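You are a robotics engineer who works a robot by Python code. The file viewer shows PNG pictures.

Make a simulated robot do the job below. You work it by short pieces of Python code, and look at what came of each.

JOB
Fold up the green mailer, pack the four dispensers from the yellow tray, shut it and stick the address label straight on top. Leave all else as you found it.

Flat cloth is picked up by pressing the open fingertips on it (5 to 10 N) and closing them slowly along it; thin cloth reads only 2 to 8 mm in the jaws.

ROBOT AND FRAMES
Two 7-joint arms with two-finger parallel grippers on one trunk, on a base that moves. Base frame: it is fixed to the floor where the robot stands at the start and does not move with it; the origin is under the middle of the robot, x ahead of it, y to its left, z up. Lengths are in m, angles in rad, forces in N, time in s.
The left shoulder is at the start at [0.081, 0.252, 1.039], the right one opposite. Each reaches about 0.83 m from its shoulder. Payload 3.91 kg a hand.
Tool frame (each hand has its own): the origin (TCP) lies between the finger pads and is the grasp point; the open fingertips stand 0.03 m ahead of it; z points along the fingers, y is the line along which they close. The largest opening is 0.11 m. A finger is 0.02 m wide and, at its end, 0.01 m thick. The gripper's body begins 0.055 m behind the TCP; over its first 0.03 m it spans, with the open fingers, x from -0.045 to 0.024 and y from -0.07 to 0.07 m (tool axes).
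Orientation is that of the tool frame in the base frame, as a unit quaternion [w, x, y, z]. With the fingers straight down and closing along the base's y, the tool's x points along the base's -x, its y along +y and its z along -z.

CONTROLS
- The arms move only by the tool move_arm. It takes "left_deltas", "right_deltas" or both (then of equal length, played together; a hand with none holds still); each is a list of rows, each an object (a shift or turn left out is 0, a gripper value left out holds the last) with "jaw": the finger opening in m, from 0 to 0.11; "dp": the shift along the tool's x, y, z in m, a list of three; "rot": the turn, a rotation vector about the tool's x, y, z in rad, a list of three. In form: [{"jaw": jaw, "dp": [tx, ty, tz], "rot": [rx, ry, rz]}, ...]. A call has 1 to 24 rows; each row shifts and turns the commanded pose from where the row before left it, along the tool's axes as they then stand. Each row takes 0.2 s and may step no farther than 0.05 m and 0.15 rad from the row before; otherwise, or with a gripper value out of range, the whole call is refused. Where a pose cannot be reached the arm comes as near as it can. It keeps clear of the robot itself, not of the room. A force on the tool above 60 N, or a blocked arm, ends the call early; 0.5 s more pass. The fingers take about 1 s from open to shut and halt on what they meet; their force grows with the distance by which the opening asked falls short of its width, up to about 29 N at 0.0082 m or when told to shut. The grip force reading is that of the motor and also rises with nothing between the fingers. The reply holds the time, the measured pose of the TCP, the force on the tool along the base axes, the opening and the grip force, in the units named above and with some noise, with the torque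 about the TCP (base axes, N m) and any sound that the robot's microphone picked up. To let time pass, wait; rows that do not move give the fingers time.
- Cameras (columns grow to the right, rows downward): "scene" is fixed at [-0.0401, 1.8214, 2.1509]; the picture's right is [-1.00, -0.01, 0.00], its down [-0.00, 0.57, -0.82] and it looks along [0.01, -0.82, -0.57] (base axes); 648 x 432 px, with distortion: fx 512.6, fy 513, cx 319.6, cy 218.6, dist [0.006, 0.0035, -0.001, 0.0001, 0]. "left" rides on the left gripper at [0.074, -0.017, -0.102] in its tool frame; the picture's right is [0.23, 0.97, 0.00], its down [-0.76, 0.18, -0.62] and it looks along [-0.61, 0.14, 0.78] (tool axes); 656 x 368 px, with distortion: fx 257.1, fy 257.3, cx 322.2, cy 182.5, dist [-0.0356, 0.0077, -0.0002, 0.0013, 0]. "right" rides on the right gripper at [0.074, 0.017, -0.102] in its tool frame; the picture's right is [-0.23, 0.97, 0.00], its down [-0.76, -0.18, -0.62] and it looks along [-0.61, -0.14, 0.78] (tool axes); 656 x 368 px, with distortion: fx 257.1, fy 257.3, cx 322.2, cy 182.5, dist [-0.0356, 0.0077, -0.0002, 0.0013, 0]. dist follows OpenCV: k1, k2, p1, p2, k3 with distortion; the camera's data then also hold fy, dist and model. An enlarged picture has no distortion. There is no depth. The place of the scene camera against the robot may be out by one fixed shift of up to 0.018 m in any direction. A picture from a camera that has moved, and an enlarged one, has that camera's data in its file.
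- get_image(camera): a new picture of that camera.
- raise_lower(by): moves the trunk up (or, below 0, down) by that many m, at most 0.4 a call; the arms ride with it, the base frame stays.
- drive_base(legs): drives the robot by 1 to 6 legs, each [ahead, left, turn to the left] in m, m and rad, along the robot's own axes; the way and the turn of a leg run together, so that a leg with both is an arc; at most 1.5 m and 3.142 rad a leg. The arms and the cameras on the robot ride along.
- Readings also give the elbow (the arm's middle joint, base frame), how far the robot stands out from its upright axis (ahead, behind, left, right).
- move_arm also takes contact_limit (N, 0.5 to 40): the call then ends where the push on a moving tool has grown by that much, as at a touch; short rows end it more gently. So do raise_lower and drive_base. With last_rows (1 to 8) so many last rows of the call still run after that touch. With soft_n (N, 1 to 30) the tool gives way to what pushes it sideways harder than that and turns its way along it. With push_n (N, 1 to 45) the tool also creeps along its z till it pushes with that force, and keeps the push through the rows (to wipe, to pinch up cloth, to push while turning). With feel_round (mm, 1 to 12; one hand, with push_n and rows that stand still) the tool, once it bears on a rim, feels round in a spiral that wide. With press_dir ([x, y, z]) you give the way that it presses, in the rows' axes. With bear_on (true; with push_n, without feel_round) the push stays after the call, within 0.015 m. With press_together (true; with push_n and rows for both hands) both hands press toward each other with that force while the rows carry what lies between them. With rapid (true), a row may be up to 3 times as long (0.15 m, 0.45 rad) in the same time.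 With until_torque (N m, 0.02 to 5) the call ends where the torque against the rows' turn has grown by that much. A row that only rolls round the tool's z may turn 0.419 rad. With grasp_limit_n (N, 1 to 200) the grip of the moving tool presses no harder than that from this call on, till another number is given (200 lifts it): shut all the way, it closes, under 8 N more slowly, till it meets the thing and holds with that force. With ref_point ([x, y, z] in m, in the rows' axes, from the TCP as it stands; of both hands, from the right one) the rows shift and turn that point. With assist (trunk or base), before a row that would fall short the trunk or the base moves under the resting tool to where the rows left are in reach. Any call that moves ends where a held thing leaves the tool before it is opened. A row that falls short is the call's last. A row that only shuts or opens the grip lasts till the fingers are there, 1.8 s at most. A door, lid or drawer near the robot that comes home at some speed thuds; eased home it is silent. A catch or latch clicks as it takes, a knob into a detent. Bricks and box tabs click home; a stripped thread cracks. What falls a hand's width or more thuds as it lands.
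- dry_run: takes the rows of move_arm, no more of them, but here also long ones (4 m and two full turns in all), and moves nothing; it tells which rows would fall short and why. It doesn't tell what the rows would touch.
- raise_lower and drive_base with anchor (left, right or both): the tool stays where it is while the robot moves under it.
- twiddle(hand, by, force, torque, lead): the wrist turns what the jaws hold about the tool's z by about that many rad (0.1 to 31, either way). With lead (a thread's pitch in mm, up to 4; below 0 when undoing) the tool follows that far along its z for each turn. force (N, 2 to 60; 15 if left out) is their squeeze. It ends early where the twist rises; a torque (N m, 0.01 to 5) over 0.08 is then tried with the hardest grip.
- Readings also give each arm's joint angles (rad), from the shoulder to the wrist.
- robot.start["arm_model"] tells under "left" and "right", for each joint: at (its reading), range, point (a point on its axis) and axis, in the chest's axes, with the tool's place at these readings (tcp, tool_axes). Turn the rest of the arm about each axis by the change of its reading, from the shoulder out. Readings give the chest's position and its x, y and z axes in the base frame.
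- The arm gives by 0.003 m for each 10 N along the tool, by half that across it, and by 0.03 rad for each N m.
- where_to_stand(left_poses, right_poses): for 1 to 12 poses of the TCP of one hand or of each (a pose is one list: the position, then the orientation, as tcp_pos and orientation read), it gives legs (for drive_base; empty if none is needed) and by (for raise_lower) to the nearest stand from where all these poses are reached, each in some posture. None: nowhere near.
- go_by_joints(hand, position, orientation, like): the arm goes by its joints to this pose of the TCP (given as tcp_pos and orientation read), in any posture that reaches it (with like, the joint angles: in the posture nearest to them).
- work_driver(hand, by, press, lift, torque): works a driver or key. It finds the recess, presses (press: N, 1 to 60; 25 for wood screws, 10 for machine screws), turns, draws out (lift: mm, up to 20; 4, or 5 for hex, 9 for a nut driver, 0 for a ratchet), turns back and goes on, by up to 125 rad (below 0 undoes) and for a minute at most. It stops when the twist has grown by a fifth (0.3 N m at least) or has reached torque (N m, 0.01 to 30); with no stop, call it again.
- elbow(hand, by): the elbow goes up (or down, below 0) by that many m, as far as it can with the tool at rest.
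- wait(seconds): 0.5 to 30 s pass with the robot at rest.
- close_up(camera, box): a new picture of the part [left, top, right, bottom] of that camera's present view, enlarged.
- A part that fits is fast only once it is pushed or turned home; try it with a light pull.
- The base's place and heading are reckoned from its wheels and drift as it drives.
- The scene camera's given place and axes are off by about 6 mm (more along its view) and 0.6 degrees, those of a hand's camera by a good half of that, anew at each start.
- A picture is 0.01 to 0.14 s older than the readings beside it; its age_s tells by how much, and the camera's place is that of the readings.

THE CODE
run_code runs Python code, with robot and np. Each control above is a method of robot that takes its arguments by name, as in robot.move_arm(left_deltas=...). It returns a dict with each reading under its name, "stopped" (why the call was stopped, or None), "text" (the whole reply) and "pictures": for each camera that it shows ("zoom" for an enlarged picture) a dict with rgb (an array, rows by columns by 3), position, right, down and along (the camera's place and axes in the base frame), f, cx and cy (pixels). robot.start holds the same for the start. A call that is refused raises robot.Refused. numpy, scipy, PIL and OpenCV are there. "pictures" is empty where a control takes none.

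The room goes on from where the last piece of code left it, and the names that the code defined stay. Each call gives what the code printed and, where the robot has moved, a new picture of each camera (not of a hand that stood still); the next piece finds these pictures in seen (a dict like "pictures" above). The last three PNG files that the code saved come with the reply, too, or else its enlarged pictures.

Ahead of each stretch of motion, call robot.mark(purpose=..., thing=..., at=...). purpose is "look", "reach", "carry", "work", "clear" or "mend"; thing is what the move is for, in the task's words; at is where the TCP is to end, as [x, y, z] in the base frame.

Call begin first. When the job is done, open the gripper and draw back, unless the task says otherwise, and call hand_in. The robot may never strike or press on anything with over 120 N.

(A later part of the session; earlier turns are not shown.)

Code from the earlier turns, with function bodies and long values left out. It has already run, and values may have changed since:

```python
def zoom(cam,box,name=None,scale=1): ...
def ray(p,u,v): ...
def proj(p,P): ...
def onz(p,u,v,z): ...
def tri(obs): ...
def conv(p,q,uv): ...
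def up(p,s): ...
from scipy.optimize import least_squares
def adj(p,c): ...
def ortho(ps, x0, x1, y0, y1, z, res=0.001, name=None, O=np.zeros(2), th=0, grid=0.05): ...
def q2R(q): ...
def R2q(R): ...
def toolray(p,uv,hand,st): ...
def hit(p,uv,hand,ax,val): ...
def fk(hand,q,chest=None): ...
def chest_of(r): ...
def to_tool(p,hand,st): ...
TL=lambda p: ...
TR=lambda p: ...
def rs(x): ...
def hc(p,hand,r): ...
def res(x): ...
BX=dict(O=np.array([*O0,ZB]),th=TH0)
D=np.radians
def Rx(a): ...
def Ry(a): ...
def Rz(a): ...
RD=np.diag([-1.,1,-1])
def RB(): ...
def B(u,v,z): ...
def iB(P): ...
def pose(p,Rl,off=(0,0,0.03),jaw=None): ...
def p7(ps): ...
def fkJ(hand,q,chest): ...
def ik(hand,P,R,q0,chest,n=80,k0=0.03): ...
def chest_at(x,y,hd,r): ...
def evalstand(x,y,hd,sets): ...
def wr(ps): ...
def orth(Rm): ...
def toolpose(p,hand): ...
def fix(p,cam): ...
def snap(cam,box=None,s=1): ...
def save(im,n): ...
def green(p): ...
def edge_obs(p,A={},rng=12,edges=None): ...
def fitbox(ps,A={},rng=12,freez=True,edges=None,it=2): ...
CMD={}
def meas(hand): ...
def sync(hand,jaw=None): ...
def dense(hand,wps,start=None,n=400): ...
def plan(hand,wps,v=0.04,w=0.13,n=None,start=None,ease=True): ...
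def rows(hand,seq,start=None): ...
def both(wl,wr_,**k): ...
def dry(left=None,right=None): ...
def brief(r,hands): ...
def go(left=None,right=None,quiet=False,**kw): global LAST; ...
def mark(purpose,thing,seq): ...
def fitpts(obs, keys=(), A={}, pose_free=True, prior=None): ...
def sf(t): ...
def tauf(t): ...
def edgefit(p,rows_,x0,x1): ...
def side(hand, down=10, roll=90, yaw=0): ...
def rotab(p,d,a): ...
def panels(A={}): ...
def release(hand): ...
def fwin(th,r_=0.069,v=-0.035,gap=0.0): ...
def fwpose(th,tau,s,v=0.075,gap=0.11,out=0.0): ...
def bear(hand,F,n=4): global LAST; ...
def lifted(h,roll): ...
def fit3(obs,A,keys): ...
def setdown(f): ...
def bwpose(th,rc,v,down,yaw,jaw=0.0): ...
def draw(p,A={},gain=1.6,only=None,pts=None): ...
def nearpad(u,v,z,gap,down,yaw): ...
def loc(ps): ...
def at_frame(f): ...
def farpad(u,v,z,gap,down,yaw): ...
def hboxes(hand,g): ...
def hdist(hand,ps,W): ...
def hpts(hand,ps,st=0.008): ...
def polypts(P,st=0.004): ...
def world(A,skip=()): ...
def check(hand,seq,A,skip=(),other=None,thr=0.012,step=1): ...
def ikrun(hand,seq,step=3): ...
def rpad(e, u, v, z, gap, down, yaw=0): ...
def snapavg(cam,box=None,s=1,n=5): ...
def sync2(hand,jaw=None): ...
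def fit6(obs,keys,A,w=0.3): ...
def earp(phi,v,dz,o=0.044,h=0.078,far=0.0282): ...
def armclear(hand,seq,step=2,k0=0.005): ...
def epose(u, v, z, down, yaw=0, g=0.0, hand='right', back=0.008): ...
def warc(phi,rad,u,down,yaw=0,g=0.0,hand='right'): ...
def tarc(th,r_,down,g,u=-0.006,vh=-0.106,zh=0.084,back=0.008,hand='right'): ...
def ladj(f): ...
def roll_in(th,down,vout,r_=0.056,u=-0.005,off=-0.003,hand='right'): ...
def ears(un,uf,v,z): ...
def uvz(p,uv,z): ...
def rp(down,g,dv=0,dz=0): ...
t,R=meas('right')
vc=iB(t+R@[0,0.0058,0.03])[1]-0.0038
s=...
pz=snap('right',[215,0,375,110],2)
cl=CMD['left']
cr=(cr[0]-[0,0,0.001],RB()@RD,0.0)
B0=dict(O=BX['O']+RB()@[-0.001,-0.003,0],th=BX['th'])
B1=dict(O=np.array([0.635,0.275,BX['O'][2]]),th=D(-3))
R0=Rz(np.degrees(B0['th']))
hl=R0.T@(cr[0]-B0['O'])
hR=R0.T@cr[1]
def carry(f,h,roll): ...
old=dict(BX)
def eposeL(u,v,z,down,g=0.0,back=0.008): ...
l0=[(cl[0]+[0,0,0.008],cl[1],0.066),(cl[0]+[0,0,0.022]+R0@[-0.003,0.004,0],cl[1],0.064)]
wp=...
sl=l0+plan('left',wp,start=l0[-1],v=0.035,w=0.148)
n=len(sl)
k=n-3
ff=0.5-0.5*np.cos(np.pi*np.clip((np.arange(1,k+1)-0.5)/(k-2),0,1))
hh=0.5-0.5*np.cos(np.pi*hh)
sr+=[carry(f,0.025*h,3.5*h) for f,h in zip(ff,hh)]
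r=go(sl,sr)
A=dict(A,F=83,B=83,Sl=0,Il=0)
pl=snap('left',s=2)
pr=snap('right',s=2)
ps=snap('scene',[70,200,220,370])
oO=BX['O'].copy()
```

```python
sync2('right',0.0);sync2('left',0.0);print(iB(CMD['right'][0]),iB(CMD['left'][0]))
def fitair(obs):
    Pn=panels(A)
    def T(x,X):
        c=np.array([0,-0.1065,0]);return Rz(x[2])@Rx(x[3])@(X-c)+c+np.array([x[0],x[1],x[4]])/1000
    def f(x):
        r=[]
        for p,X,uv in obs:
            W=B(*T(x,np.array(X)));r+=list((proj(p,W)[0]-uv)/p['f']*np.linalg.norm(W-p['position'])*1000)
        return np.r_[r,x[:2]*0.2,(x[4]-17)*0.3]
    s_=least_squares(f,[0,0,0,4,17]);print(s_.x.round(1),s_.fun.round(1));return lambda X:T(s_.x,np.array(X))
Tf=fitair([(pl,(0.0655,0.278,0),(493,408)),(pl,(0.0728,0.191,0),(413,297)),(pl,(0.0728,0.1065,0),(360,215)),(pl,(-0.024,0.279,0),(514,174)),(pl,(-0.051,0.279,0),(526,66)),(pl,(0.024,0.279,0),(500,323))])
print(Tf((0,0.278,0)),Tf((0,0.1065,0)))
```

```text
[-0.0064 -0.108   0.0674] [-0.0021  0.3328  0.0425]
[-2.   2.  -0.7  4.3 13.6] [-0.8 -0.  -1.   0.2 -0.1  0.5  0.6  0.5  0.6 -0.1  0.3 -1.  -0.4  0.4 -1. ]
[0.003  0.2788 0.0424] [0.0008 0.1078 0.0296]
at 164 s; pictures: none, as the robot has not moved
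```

```python
cr=CMD['right'];pb=iB(cr[0])
tgt=(B(pb[0],pb[1]+0.004,0.047),RB()@RD,0.0)
BX['O']=B(0,0.0012,0);BX['th']+=D(-0.4)
sl=[eposeL(-0.001,0.296,0.024,42),eposeL(0,0.278,0.021,42),eposeL(0,0.264,0.027,42)]
sr=[cr]*3
mark('reach','green mailer left side wall',sl);r=go(sl,sr,quiet=True)
sr=plan('right',[tgt],n=4)
wl=[warc(16,0.161,0,43,hand='left'),warc(32,0.158,-0.001,47,hand='left'),warc(50,0.154,-0.002,54,hand='left'),warc(70,0.151,-0.003,63,hand='left'),warc(88,0.150,-0.004,72,hand='left')]
sl=[eposeL(0,0.2635,0.029,42),eposeL(0,0.263,0.032,42)];sl+=plan('left',wl,start=sl[-1],v=0.019,w=0.1)
sr+=[sr[-1]]*(len(sl)-len(sr));print(len(sl))
check('left',sl,A,skip=('Sl','Il','Sr','Ir'),step=4);dry(sl,sr)
mark('work','green mailer left side wall',sl);r=go(sl,sr)
A=dict(A,Sl=85,Il=12,F=86,B=86)
pl=snap('left',s=2);pr=snap('right',s=2);ps=snap('scene',[90,200,220,340])
save(draw(pl,A,2.0),'a.png');save(draw(pr,A,2.0),'b.png');save(draw(ps,A),'c.png')
```

```text
15
0 tip [0.    0.269 0.023] g 0.000 ztab 20 []
4 tip [-0.001  0.253  0.067] g 0.000 ztab 64 []
8 tip [-0.002  0.206  0.116] g 0.000 ztab 114 []
12 tip [-0.003  0.144  0.143] g 0.000 ztab 142 []
14 tip [-0.004  0.119  0.146] g 0.000 ztab 146 []
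DRY every row is in reach
left tcp(box) [-0.0041  0.1292  0.176 ] F(box) [-0.4 -0.   0.7] T [0.0, 0.0, 0.04] gap 0.0 grip 22.3 q [1.81, 1.14, -1.028, 1.847, 1.826, -1.721, 0.684] elb [0.3974, 0.6235, 1.1121]
right tcp(box) [-0.0078 -0.1049  0.052 ] F(box) [-0.1 -0.4 11.4] T [-0.03, 0.16, 0.06] gap 0.009 grip 28.8 q [1.998, -0.033, -1.618, 1.456, -1.606, 1.522, -1.597] elb [0.5671, -0.1304, 1.1189]
t 169.3 stopped: None ["left joints allow a turn about the tool's z of: [3.665, -2.269]", "right joints allow a turn about the tool's z of: [4.538, -1.396]", 'stops so far: 1'] chest [0.218, 0.0804, 1.1456]
left meas-cmd (box mm) [0.6 1.5 1.8] rot deg [-0.12 -0.27 -0.22]
right meas-cmd (box mm) [-0.8 -0.5  5.4] rot deg [-0.11 -0.18 -0.16]
at 169 s; pictures: scene, right, left, a.png, b.png, c.png
```

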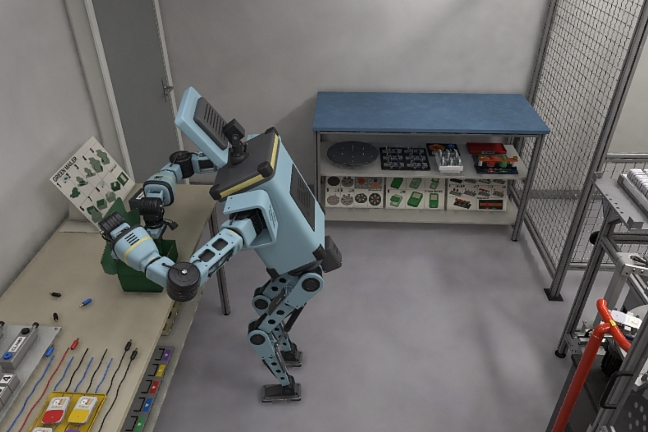

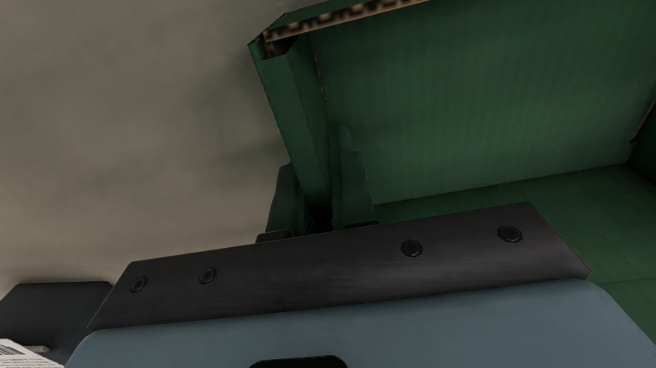

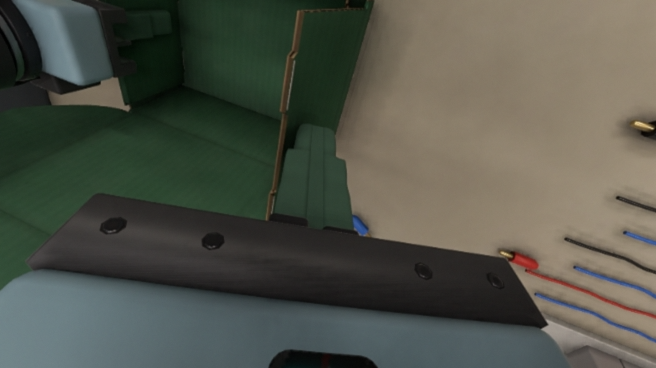

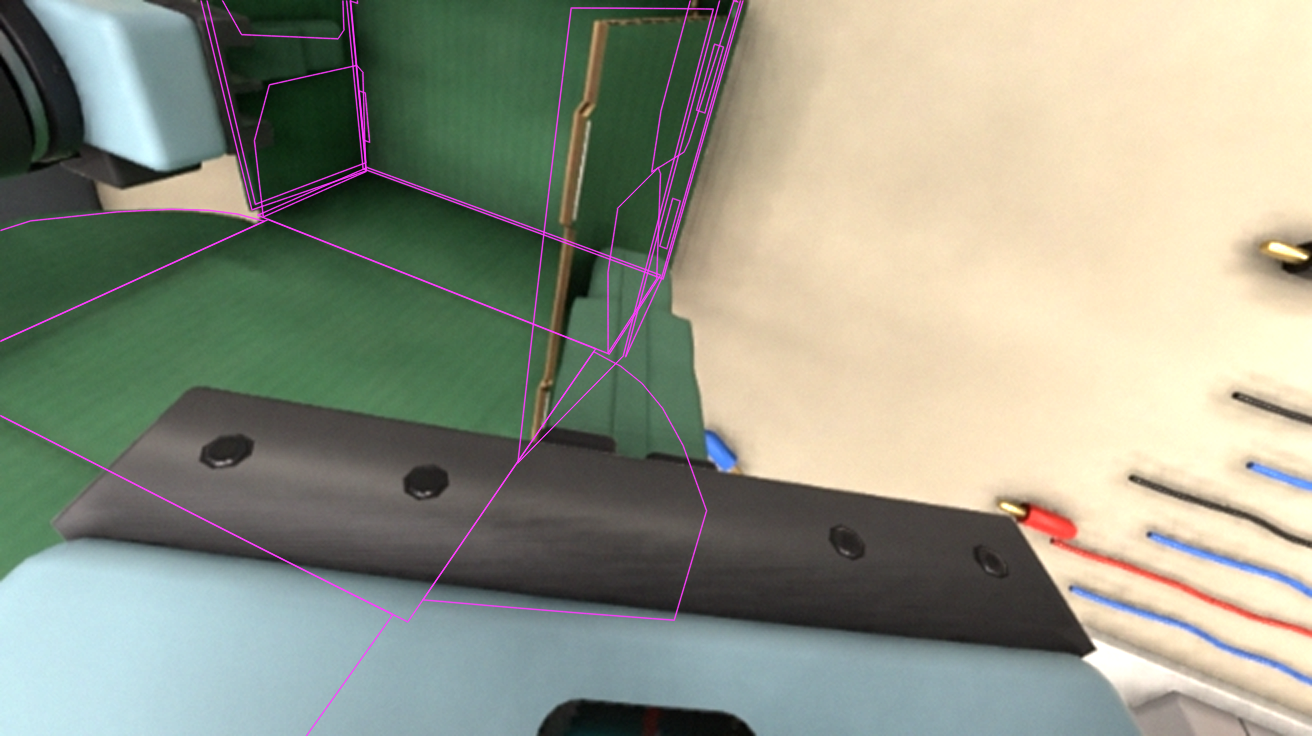

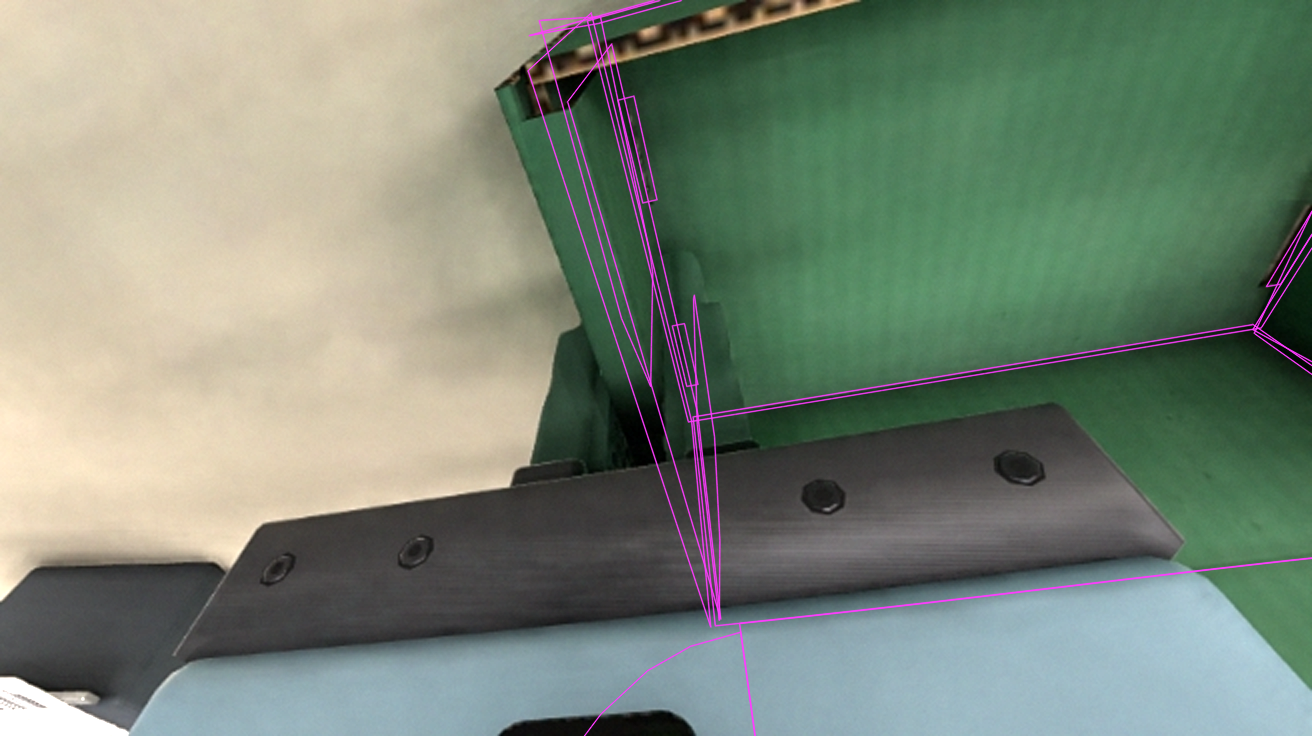

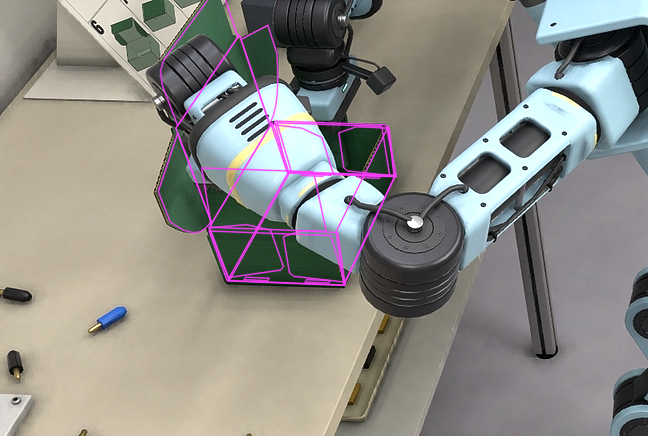

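```python
T_=lambda th,r_,dn,g:tarc(th,r_,dn,g,-0.003,-0.105,0.084,hand='left')
wp=[T_(5,0.064,77,0.0),T_(20,0.0635,80,0.006),T_(38,0.063,83,0.025),T_(56,0.063,85,0.05),T_(72,0.064,85,0.069),roll_in(85,82,-0.117,0.058,-0.003,-0.001,'left')]
s=plan('left',wp,v=0.013,w=0.1);print(len(s),[round(x[2],4) for x in s])
check('left',s,A,skip=('Sl','Il','Sr','Ir'),step=3);dry(s)
mark('work','green mailer left inner wall',s);r=go(s);brief(r,['right'])
A=dict(A,Sl=89,Il=86)
pl=snap('left',s=2);ps=snap('scene',[90,200,220,340]);pz=snap('left',[330,0,490,90],2)
save(draw(pl,A,2.0),'a.png');save(draw(pz,None,2.6),'b.png');save(draw(ps,A),'c.png')
```

```text
9 [0.0, 0.0003, 0.005, 0.0183, 0.0381, 0.0557, 0.0686, 0.074, 0.0749]
0 tip [-0.004  0.115  0.146] g 0.000 ztab 147 []
3 tip [-0.003  0.088  0.135] g 0.018 ztab 135 []
6 tip [-0.003  0.086  0.101] g 0.069 ztab 100 []
8 tip [-0.003  0.081  0.084] g 0.075 ztab 81 []
DRY every row is in reach
left tcp(box) [-0.0035  0.086   0.1154] F(box) [-0.7 -0.7  1.3] T [-0.07, 0.0, -0.04] gap 0.0752 grip 0.5 q [1.798, 1.035, -1.164, 1.965, 1.62, -1.691, 0.85] elb [0.4294, 0.606, 1.097]
t 172.0 stopped: None ["left joints allow a turn about the tool's z of: [3.84, -2.094]", 'stops so far: 1'] chest [0.2177, 0.0799, 1.1436]
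left meas-cmd (box mm) [-0.4  0.7  1.1] rot deg [-0.01 -0.32 -0.53]
right tcp(box) [-0.0078 -0.1049  0.052 ] F(box) [ 0.6 -0.6  9.5] T [-0.05, 0.11, 0.0] gap 0.009 grip 28.1 q [2.005, -0.033, -1.614, 1.457, -1.604, 1.525, -1.595] elb [0.5695, -0.13, 1.1234]
t 172.0 stopped: None ["left joints allow a turn about the tool's z of: [3.84, -2.094]", 'stops so far: 1'] chest [0.2177, 0.0799, 1.1436]
at 172 s; pictures: scene, left, a.png, b.png, c.png
```

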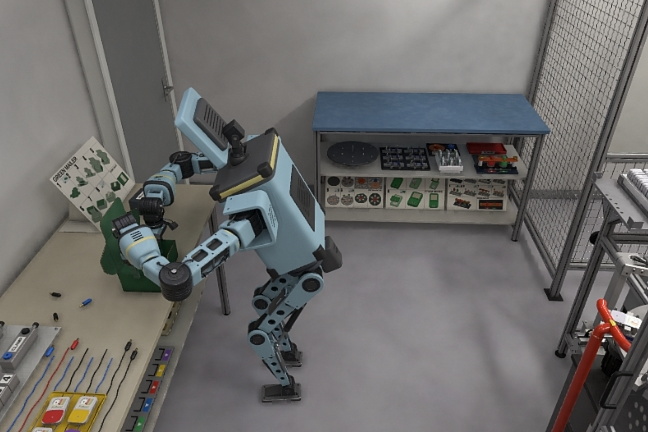

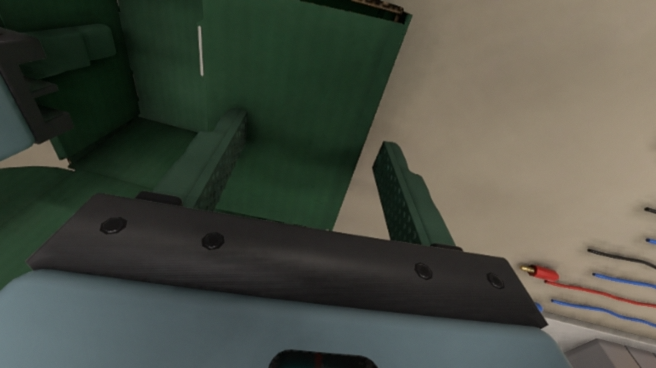

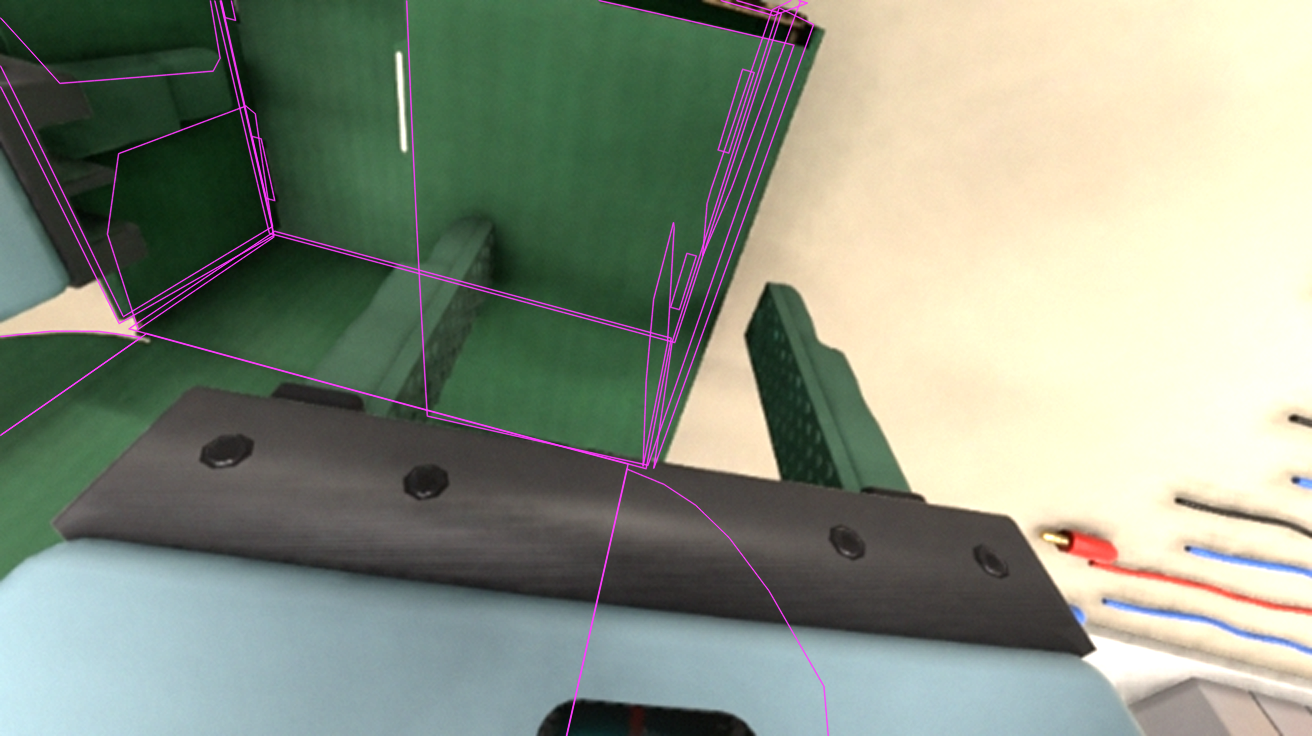

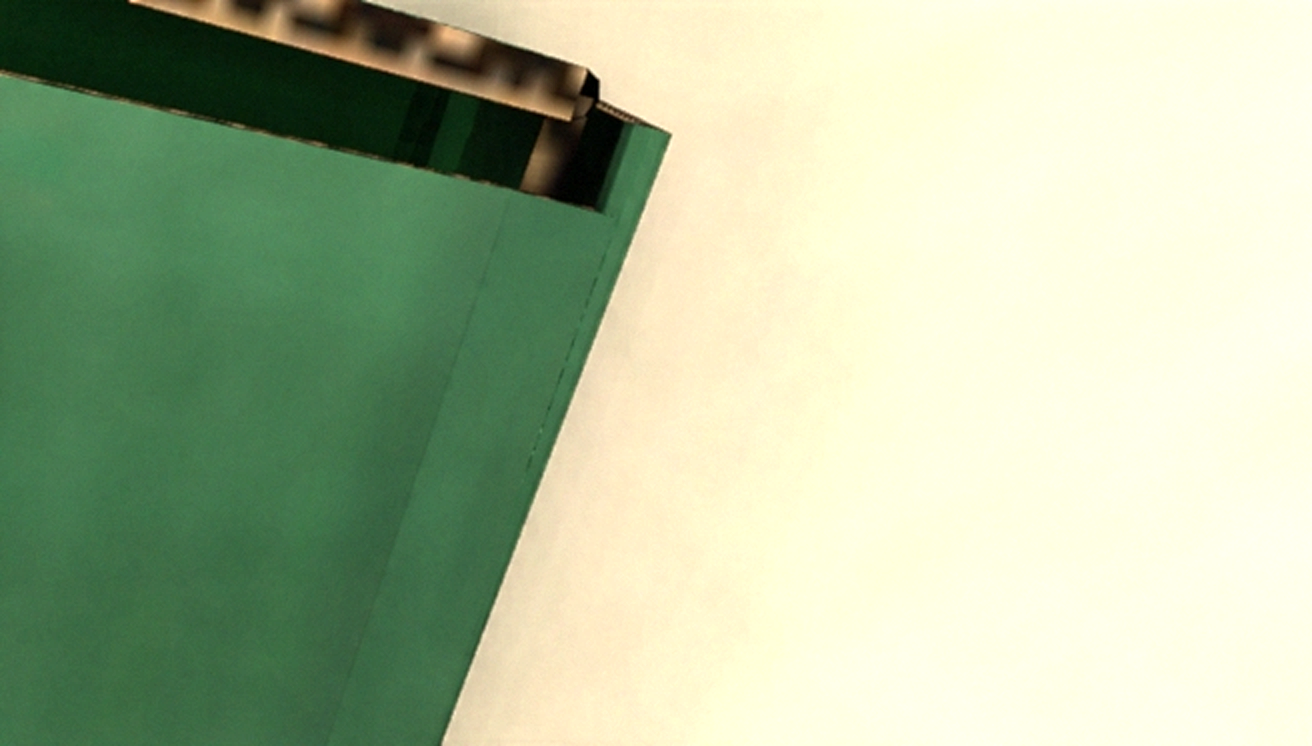

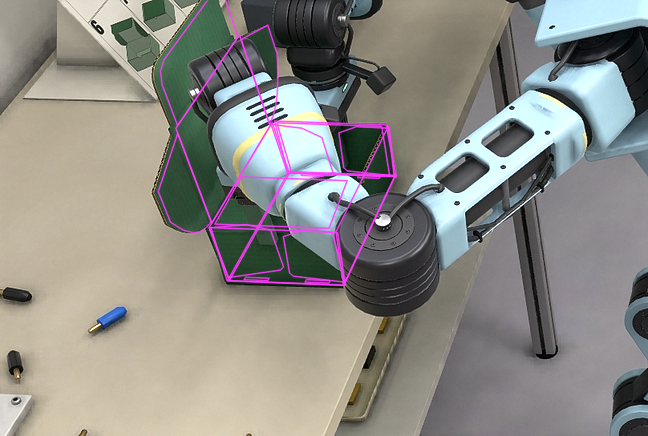

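```python
wc=uvz(pz,(573,120),0.082);print('wall corner',wc,'side top',uvz(pz,(672,133),0.0833))
off=-(wc[1]-0.1042);off=float(np.clip(off+0.0007,-0.003,0.002));print(off)
def rin(th,dn,vtop,r_=0.057):
    zt=0.0833+r_*np.cos(D(th))
    vo=vtop-max(0,np.tan(D(dn-90)))*(0.083-zt)
    return roll_in(th,dn,vo,r_,-0.003,off,'left')
s=[rin(95,81,-0.1125,0.058),rin(106,81,-0.1095,0.058),rin(117,83,-0.109,0.058),rin(128,86,-0.109),rin(139,90,-0.1095),rin(149,94,-0.1105),rin(157,97,-0.111)]
for ps_ in s:print(iB(ps_[0]+ps_[1]@[0,-ps_[2]/2,0.03]).round(4),iB(ps_[0]+ps_[1]@[0,ps_[2]/2,0.03]).round(4),round(ps_[2],4))
check('left',s[-1:],A,skip=('Sl','Il','Sr','Ir','EFl','EBl'));dry(s)
mark('work','green mailer left inner wall',s);r=go(s,contact_limit=20);brief(r,['right'])
A=dict(A,Sl=89,Il=157)
pl=snap('left',s=2);pz=snap('left',[280,0,460,110],2)
save(draw(pl,A,2.0),'a.png');save(draw(pz,None,2.8),'b.png')
```

```text
wall corner [-0.0717  0.1047  0.082 ] side top [-0.0724  0.1097  0.0833]
0.00019999999999999955
[-0.003   0.0424  0.0794] [-0.003   0.1123  0.0684] 0.0708
[-0.003   0.0442  0.0685] [-0.003   0.1093  0.0582] 0.0659
[-0.003   0.0481  0.058 ] [-0.003   0.1088  0.0506] 0.0612
[-0.003   0.0546  0.0492] [-0.003   0.1088  0.0454] 0.0543
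[-0.003   0.062   0.0411] [-0.003   0.1093  0.0411] 0.0473
[-0.003   0.0699  0.0351] [-0.003   0.1137  0.0381] 0.0439
[-0.003   0.0769  0.0313] [-0.003   0.1172  0.0362] 0.0406
0 tip [-0.003  0.097  0.034] g 0.041 ztab 33 []
DRY every row is in reach
left tcp(box) [-0.0039  0.0956  0.0674] F(box) [-0.3 -1.9  0.7] T [-0.06, 0.02, -0.03] gap 0.0408 grip 0.8 q [1.77, 0.965, -1.299, 1.988, 1.381, -1.77, 0.922] elb [0.4461, 0.5909, 1.0895]
t 174.7 stopped: None ["left joints allow a turn about the tool's z of: [3.84, -2.094]", 'stops so far: 1'] chest [0.2183, 0.0799, 1.1464]
left meas-cmd (box mm) [0.5 1.3 3.4] rot deg [-0.27 -0.13 -0.29]
right tcp(box) [-0.0078 -0.1049  0.052 ] F(box) [ 1.  -0.8  9.8] T [-0.06, 0.12, -0.05] gap 0.009 grip 28.7 q [1.997, -0.033, -1.62, 1.454, -1.607, 1.52, -1.597] elb [0.569, -0.1301, 1.1225]
t 174.7 stopped: None ["left joints allow a turn about the tool's z of: [3.84, -2.094]", 'stops so far: 1'] chest [0.2183, 0.0799, 1.1464]
at 175 s; pictures: scene, left, a.png, b.png
```

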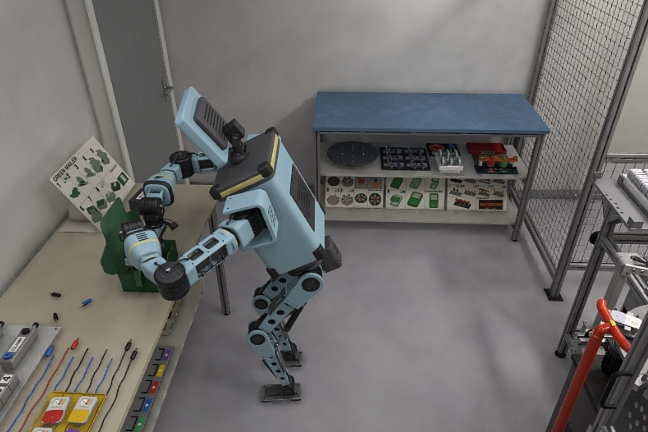

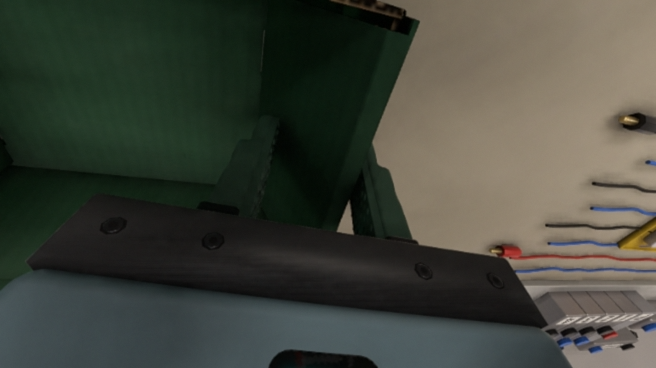

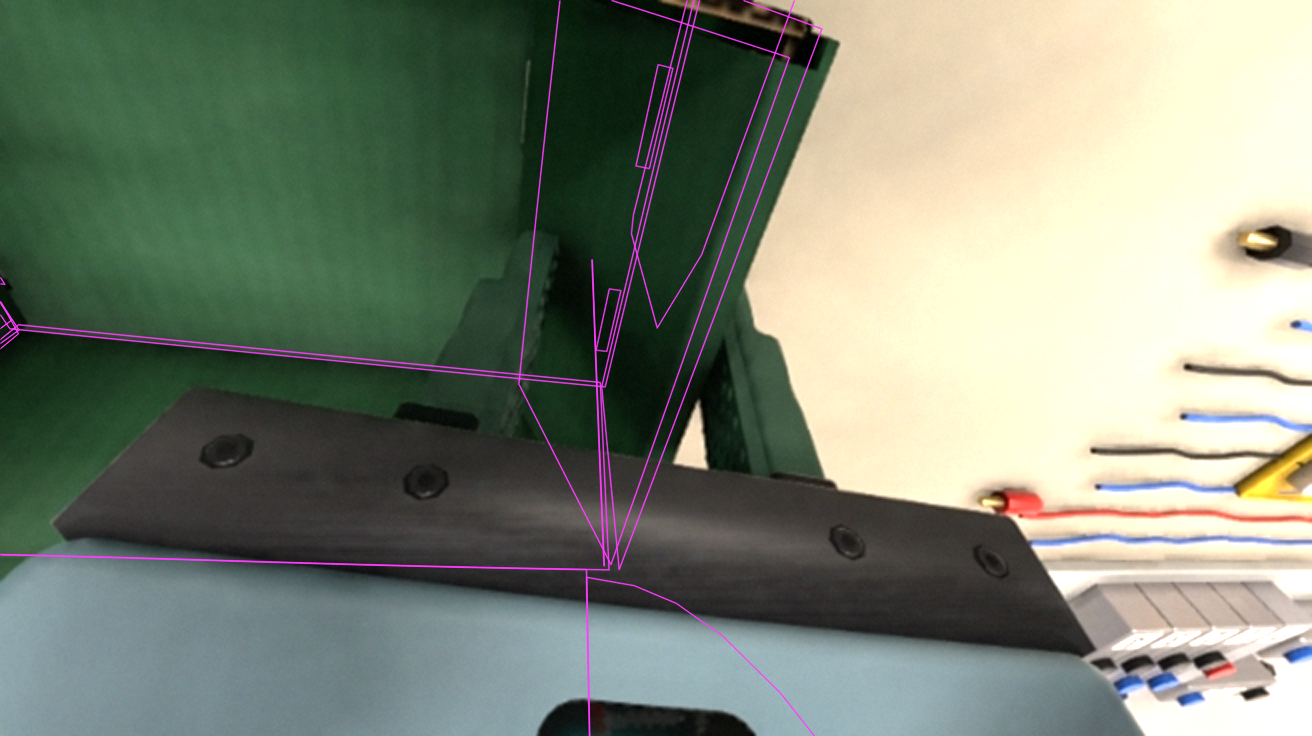

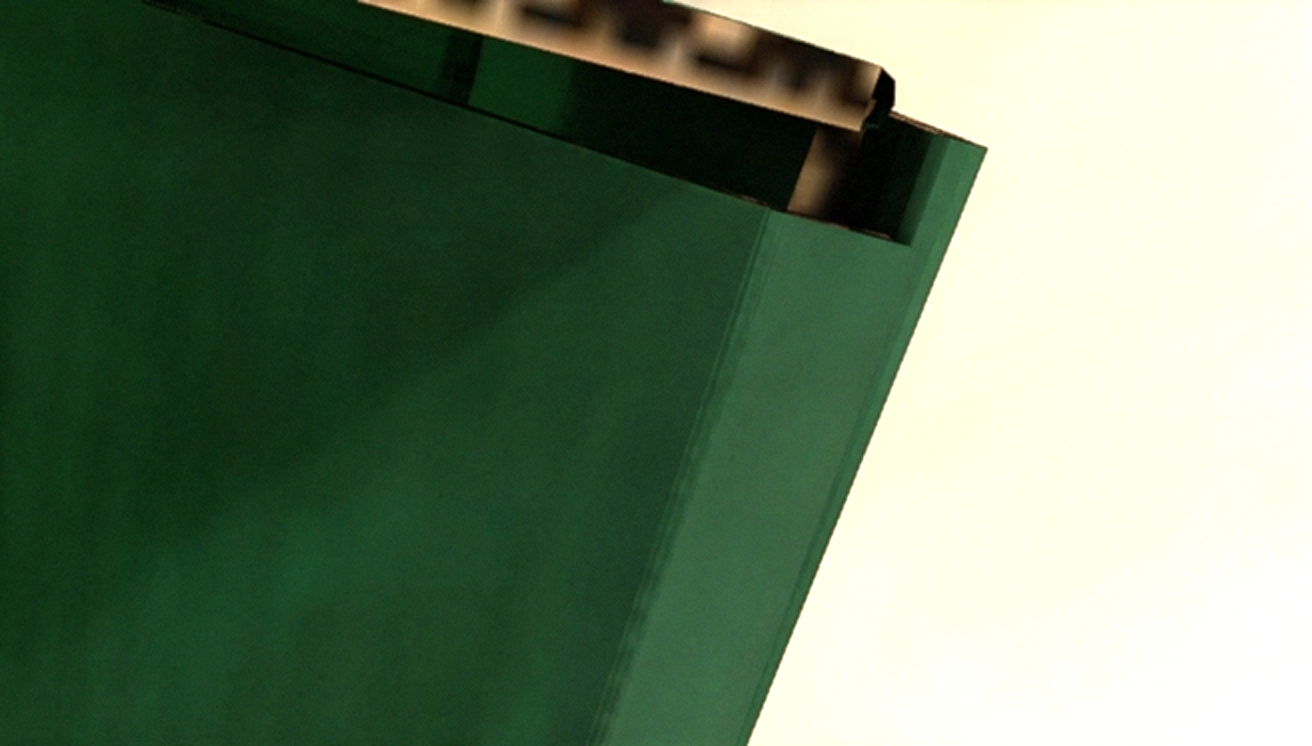

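```python
e=CMD['left'];y=e[1][:,1];top=e[0]+y*e[2]/2-y*0.0025
s=[(top-y*g/2,e[1],gc) for g,gc in((0.034,0.034),(0.027,0.027),(0.022,0.021),(0.017,0.014),(0.0145,0.008),(0.0145,0.008))]
mark('work','green mailer left inner wall',s);r=go(s);brief(r,['right'])
pz=snap('left',[280,0,460,110],2);save(draw(pz,None,3.0),'b.png')
t,R=meas('left');g=r['left_finger_gap'];print(iB(t+R@[0,-g/2,0.03]),iB(t+R@[0,g/2,-0.02]))
```

```text
left tcp(box) [-0.0024  0.1017  0.0683] F(box) [ 0.3 -3.9  3.7] T [-1.2, 0.02, 0.08] gap 0.0158 grip 21.0 q [1.761, 0.997, -1.279, 1.977, 1.405, -1.74, 0.887] elb [0.4383, 0.5969, 1.089]
t 176.3 stopped: None ["left joints allow a turn about the tool's z of: [3.84, -2.094]", 'stops so far: 1'] chest [0.2182, 0.0801, 1.1464]
left meas-cmd (box mm) [ 1.9 -2.   3. ] rot deg [-2.58 -0.17 -0.21]
right tcp(box) [-0.0078 -0.1048  0.052 ] F(box) [ 0.4 -1.1 11.1] T [-0.04, 0.22, 0.03] gap 0.009 grip 28.2 q [1.997, -0.033, -1.62, 1.456, -1.607, 1.52, -1.595] elb [0.569, -0.1301, 1.1225]
t 176.3 stopped: None ["left joints allow a turn about the tool's z of: [3.84, -2.094]", 'stops so far: 1'] chest [0.2182, 0.0801, 1.1464]
[-0.001   0.0963  0.0373] [-0.0011  0.1082  0.0884]
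at 176 s; pictures: scene, left, b.png
```

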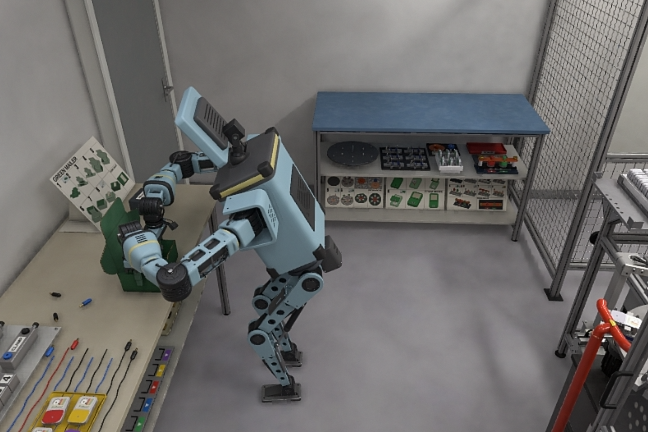

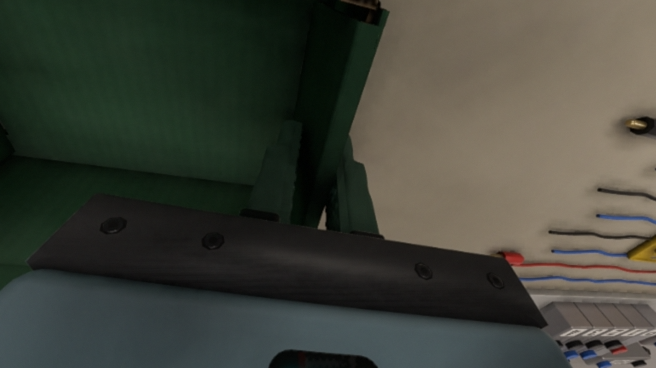

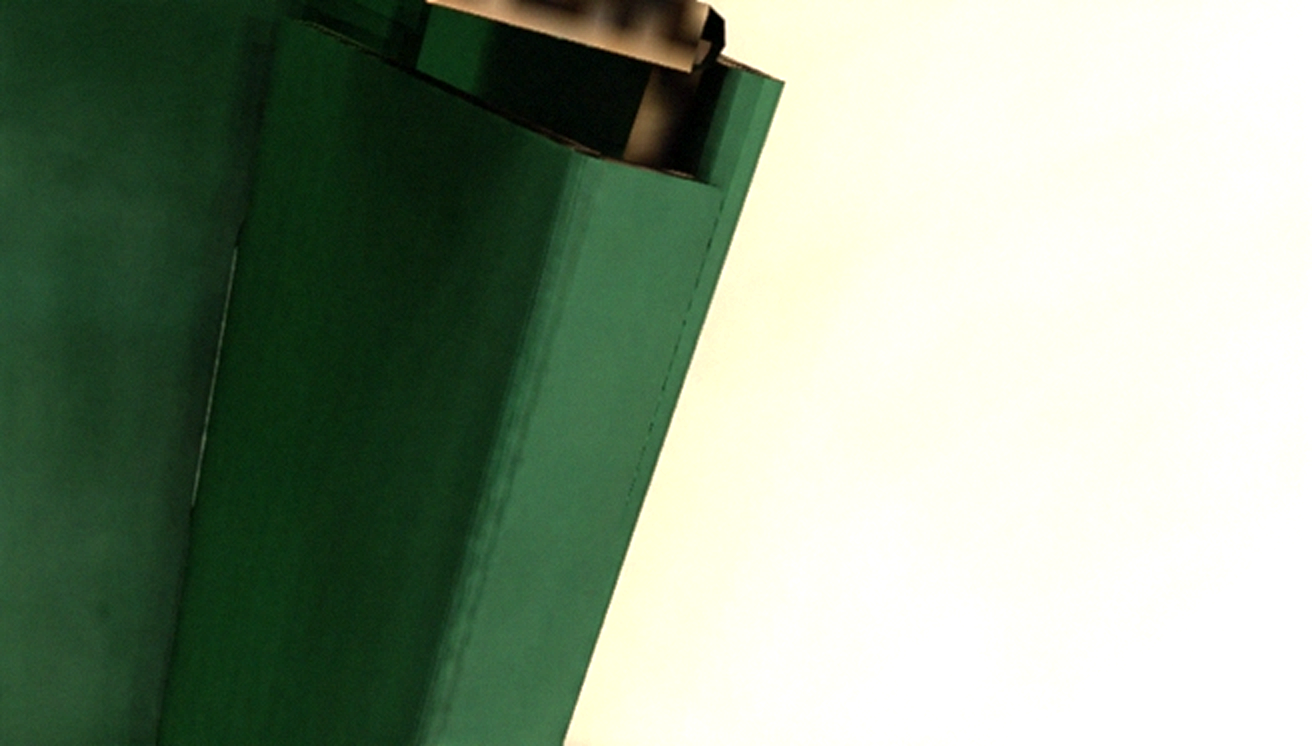

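```python
zc=iB(CMD['left'][0]+0.03*CMD['left'][1][:,2])[2];print(zc)
s=[pose((-0.003,vv,zc+dz),side('left',dn,0),jaw=j) for vv,dz,dn,j in((0.106,0.001,94,0.004),(0.1045,0.0015,91,0.001),(0.104,0.0015,90,0.001),(0.104,0.0015,90,0.001))]
mark('work','green mailer left inner wall',s);r=go(s);brief(r,['right'])
pz=snap('left',[280,0,460,110],2);save(draw(pz,None,3.0),'b.png')
t,R=meas('left');g=r['left_finger_gap'];print(iB(t+R@[0,-g/2,0.03]),iB(t+R@[0,g/2,-0.02]))
```

```text
0.03505785779369097
left tcp(box) [-0.0021  0.1049  0.0686] F(box) [-1.2  1.   2.5] T [-0.06, -0.07, 0.14] gap 0.0086 grip 24.8 q [1.738, 1.031, -1.248, 1.969, 1.449, -1.686, 0.845] elb [0.429, 0.6042, 1.0893]
t 177.4 stopped: None ["left joints allow a turn about the tool's z of: [3.84, -2.094]", 'stops so far: 1'] chest [0.2182, 0.0803, 1.1464]
left meas-cmd (box mm) [1.4 1.9 2.4] rot deg [ 0.13 -0.24 -0.22]
right tcp(box) [-0.0078 -0.1047  0.052 ] F(box) [-0.2 -1.4 10.5] T [-0.03, 0.0, 0.0] gap 0.009 grip 28.0 q [1.997, -0.033, -1.62, 1.454, -1.607, 1.52, -1.597] elb [0.569, -0.1301, 1.1225]
t 177.4 stopped: None ["left joints allow a turn about the tool's z of: [3.84, -2.094]", 'stops so far: 1'] chest [0.2182, 0.0803, 1.1464]
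[-0.0015  0.1017  0.0389] [-0.0016  0.1102  0.089 ]
at 177 s; pictures: scene, left, b.png
```

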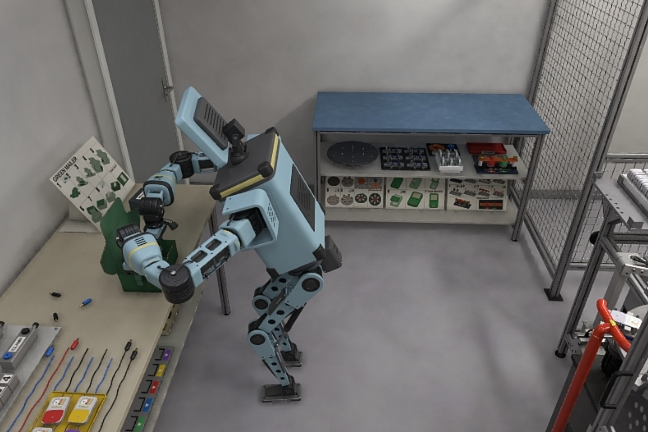

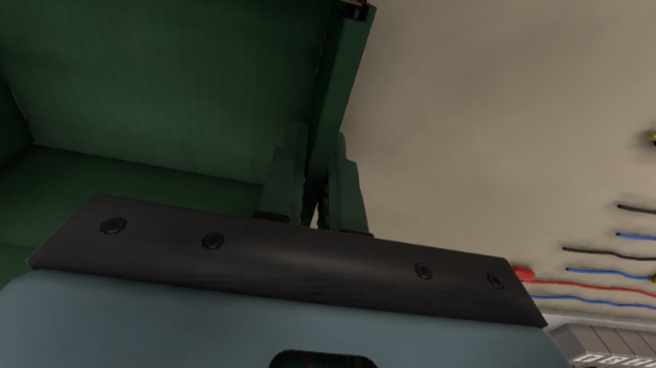

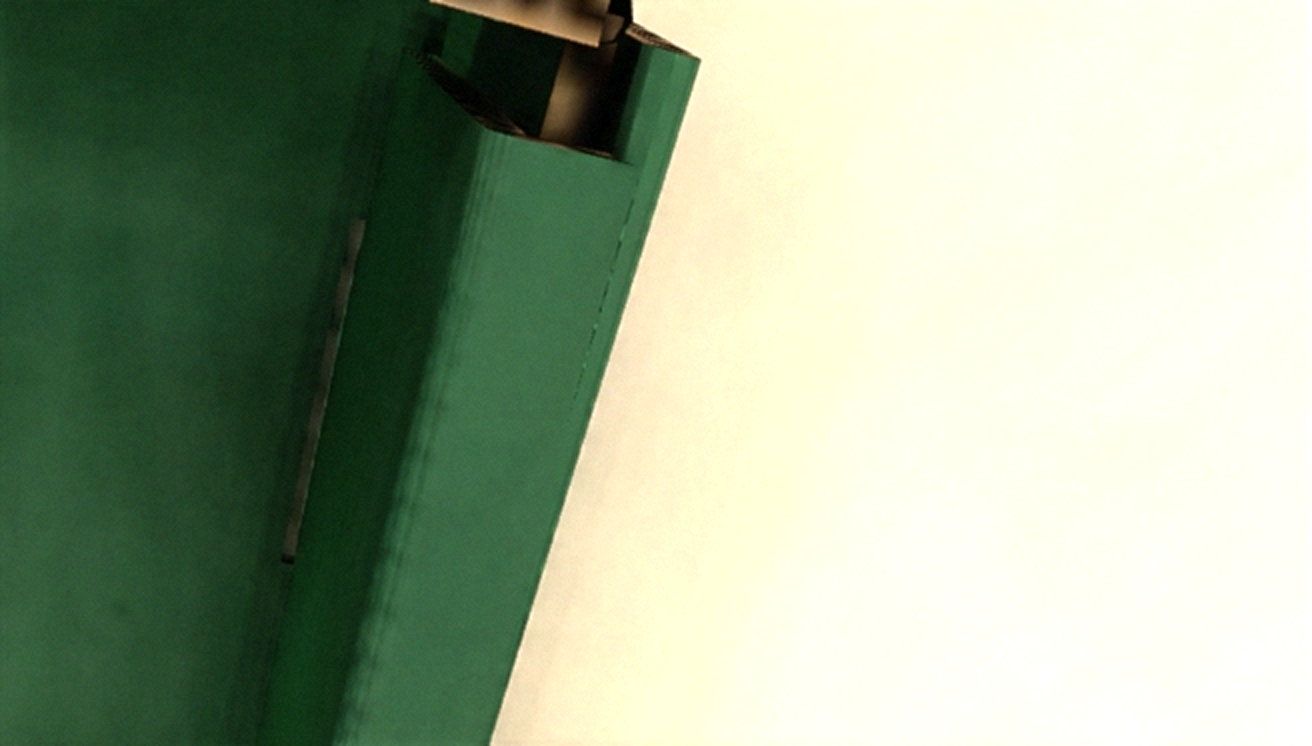

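```python
s=[pose((-0.003,0.104,z),RD,jaw=0.0052) for z in(0.034,0.029,0.024,0.020,0.018,0.018)]
mark('work','green mailer left inner wall',s);r=go(s);brief(r,['right'])
pz=snap('left',[280,0,460,110],2);save(draw(pz,None,3.0),'b.png')
```

```text
left tcp(box) [-0.0026  0.1054  0.0614] F(box) [-2.5  1.8 25. ] T [0.16, 0.07, 0.07] gap 0.0093 grip 13.6 q [1.719, 1.031, -1.25, 1.97, 1.426, -1.67, 0.846] elb [0.4245, 0.6046, 1.0867]
t 178.6 stopped: None ["left joints allow a turn about the tool's z of: [3.84, -2.094]", 'heard: click, click', 'stops so far: 1'] chest [0.2174, 0.0804, 1.1471]
left meas-cmd (box mm) [ 1.8  1.6 14.3] rot deg [ 0.39 -0.77  0.03]
right tcp(box) [-0.0079 -0.1049  0.052 ] F(box) [ 2.4  0.  10.2] T [0.05, 0.14, 0.04] gap 0.009 grip 28.5 q [1.995, -0.033, -1.62, 1.45, -1.607, 1.518, -1.599] elb [0.569, -0.1301, 1.1225]
t 178.6 stopped: None ["left joints allow a turn about the tool's z of: [3.84, -2.094]", 'heard: click, click', 'stops so far: 1'] chest [0.2174, 0.0804, 1.1471]
at 179 s; pictures: scene, left, b.png
```

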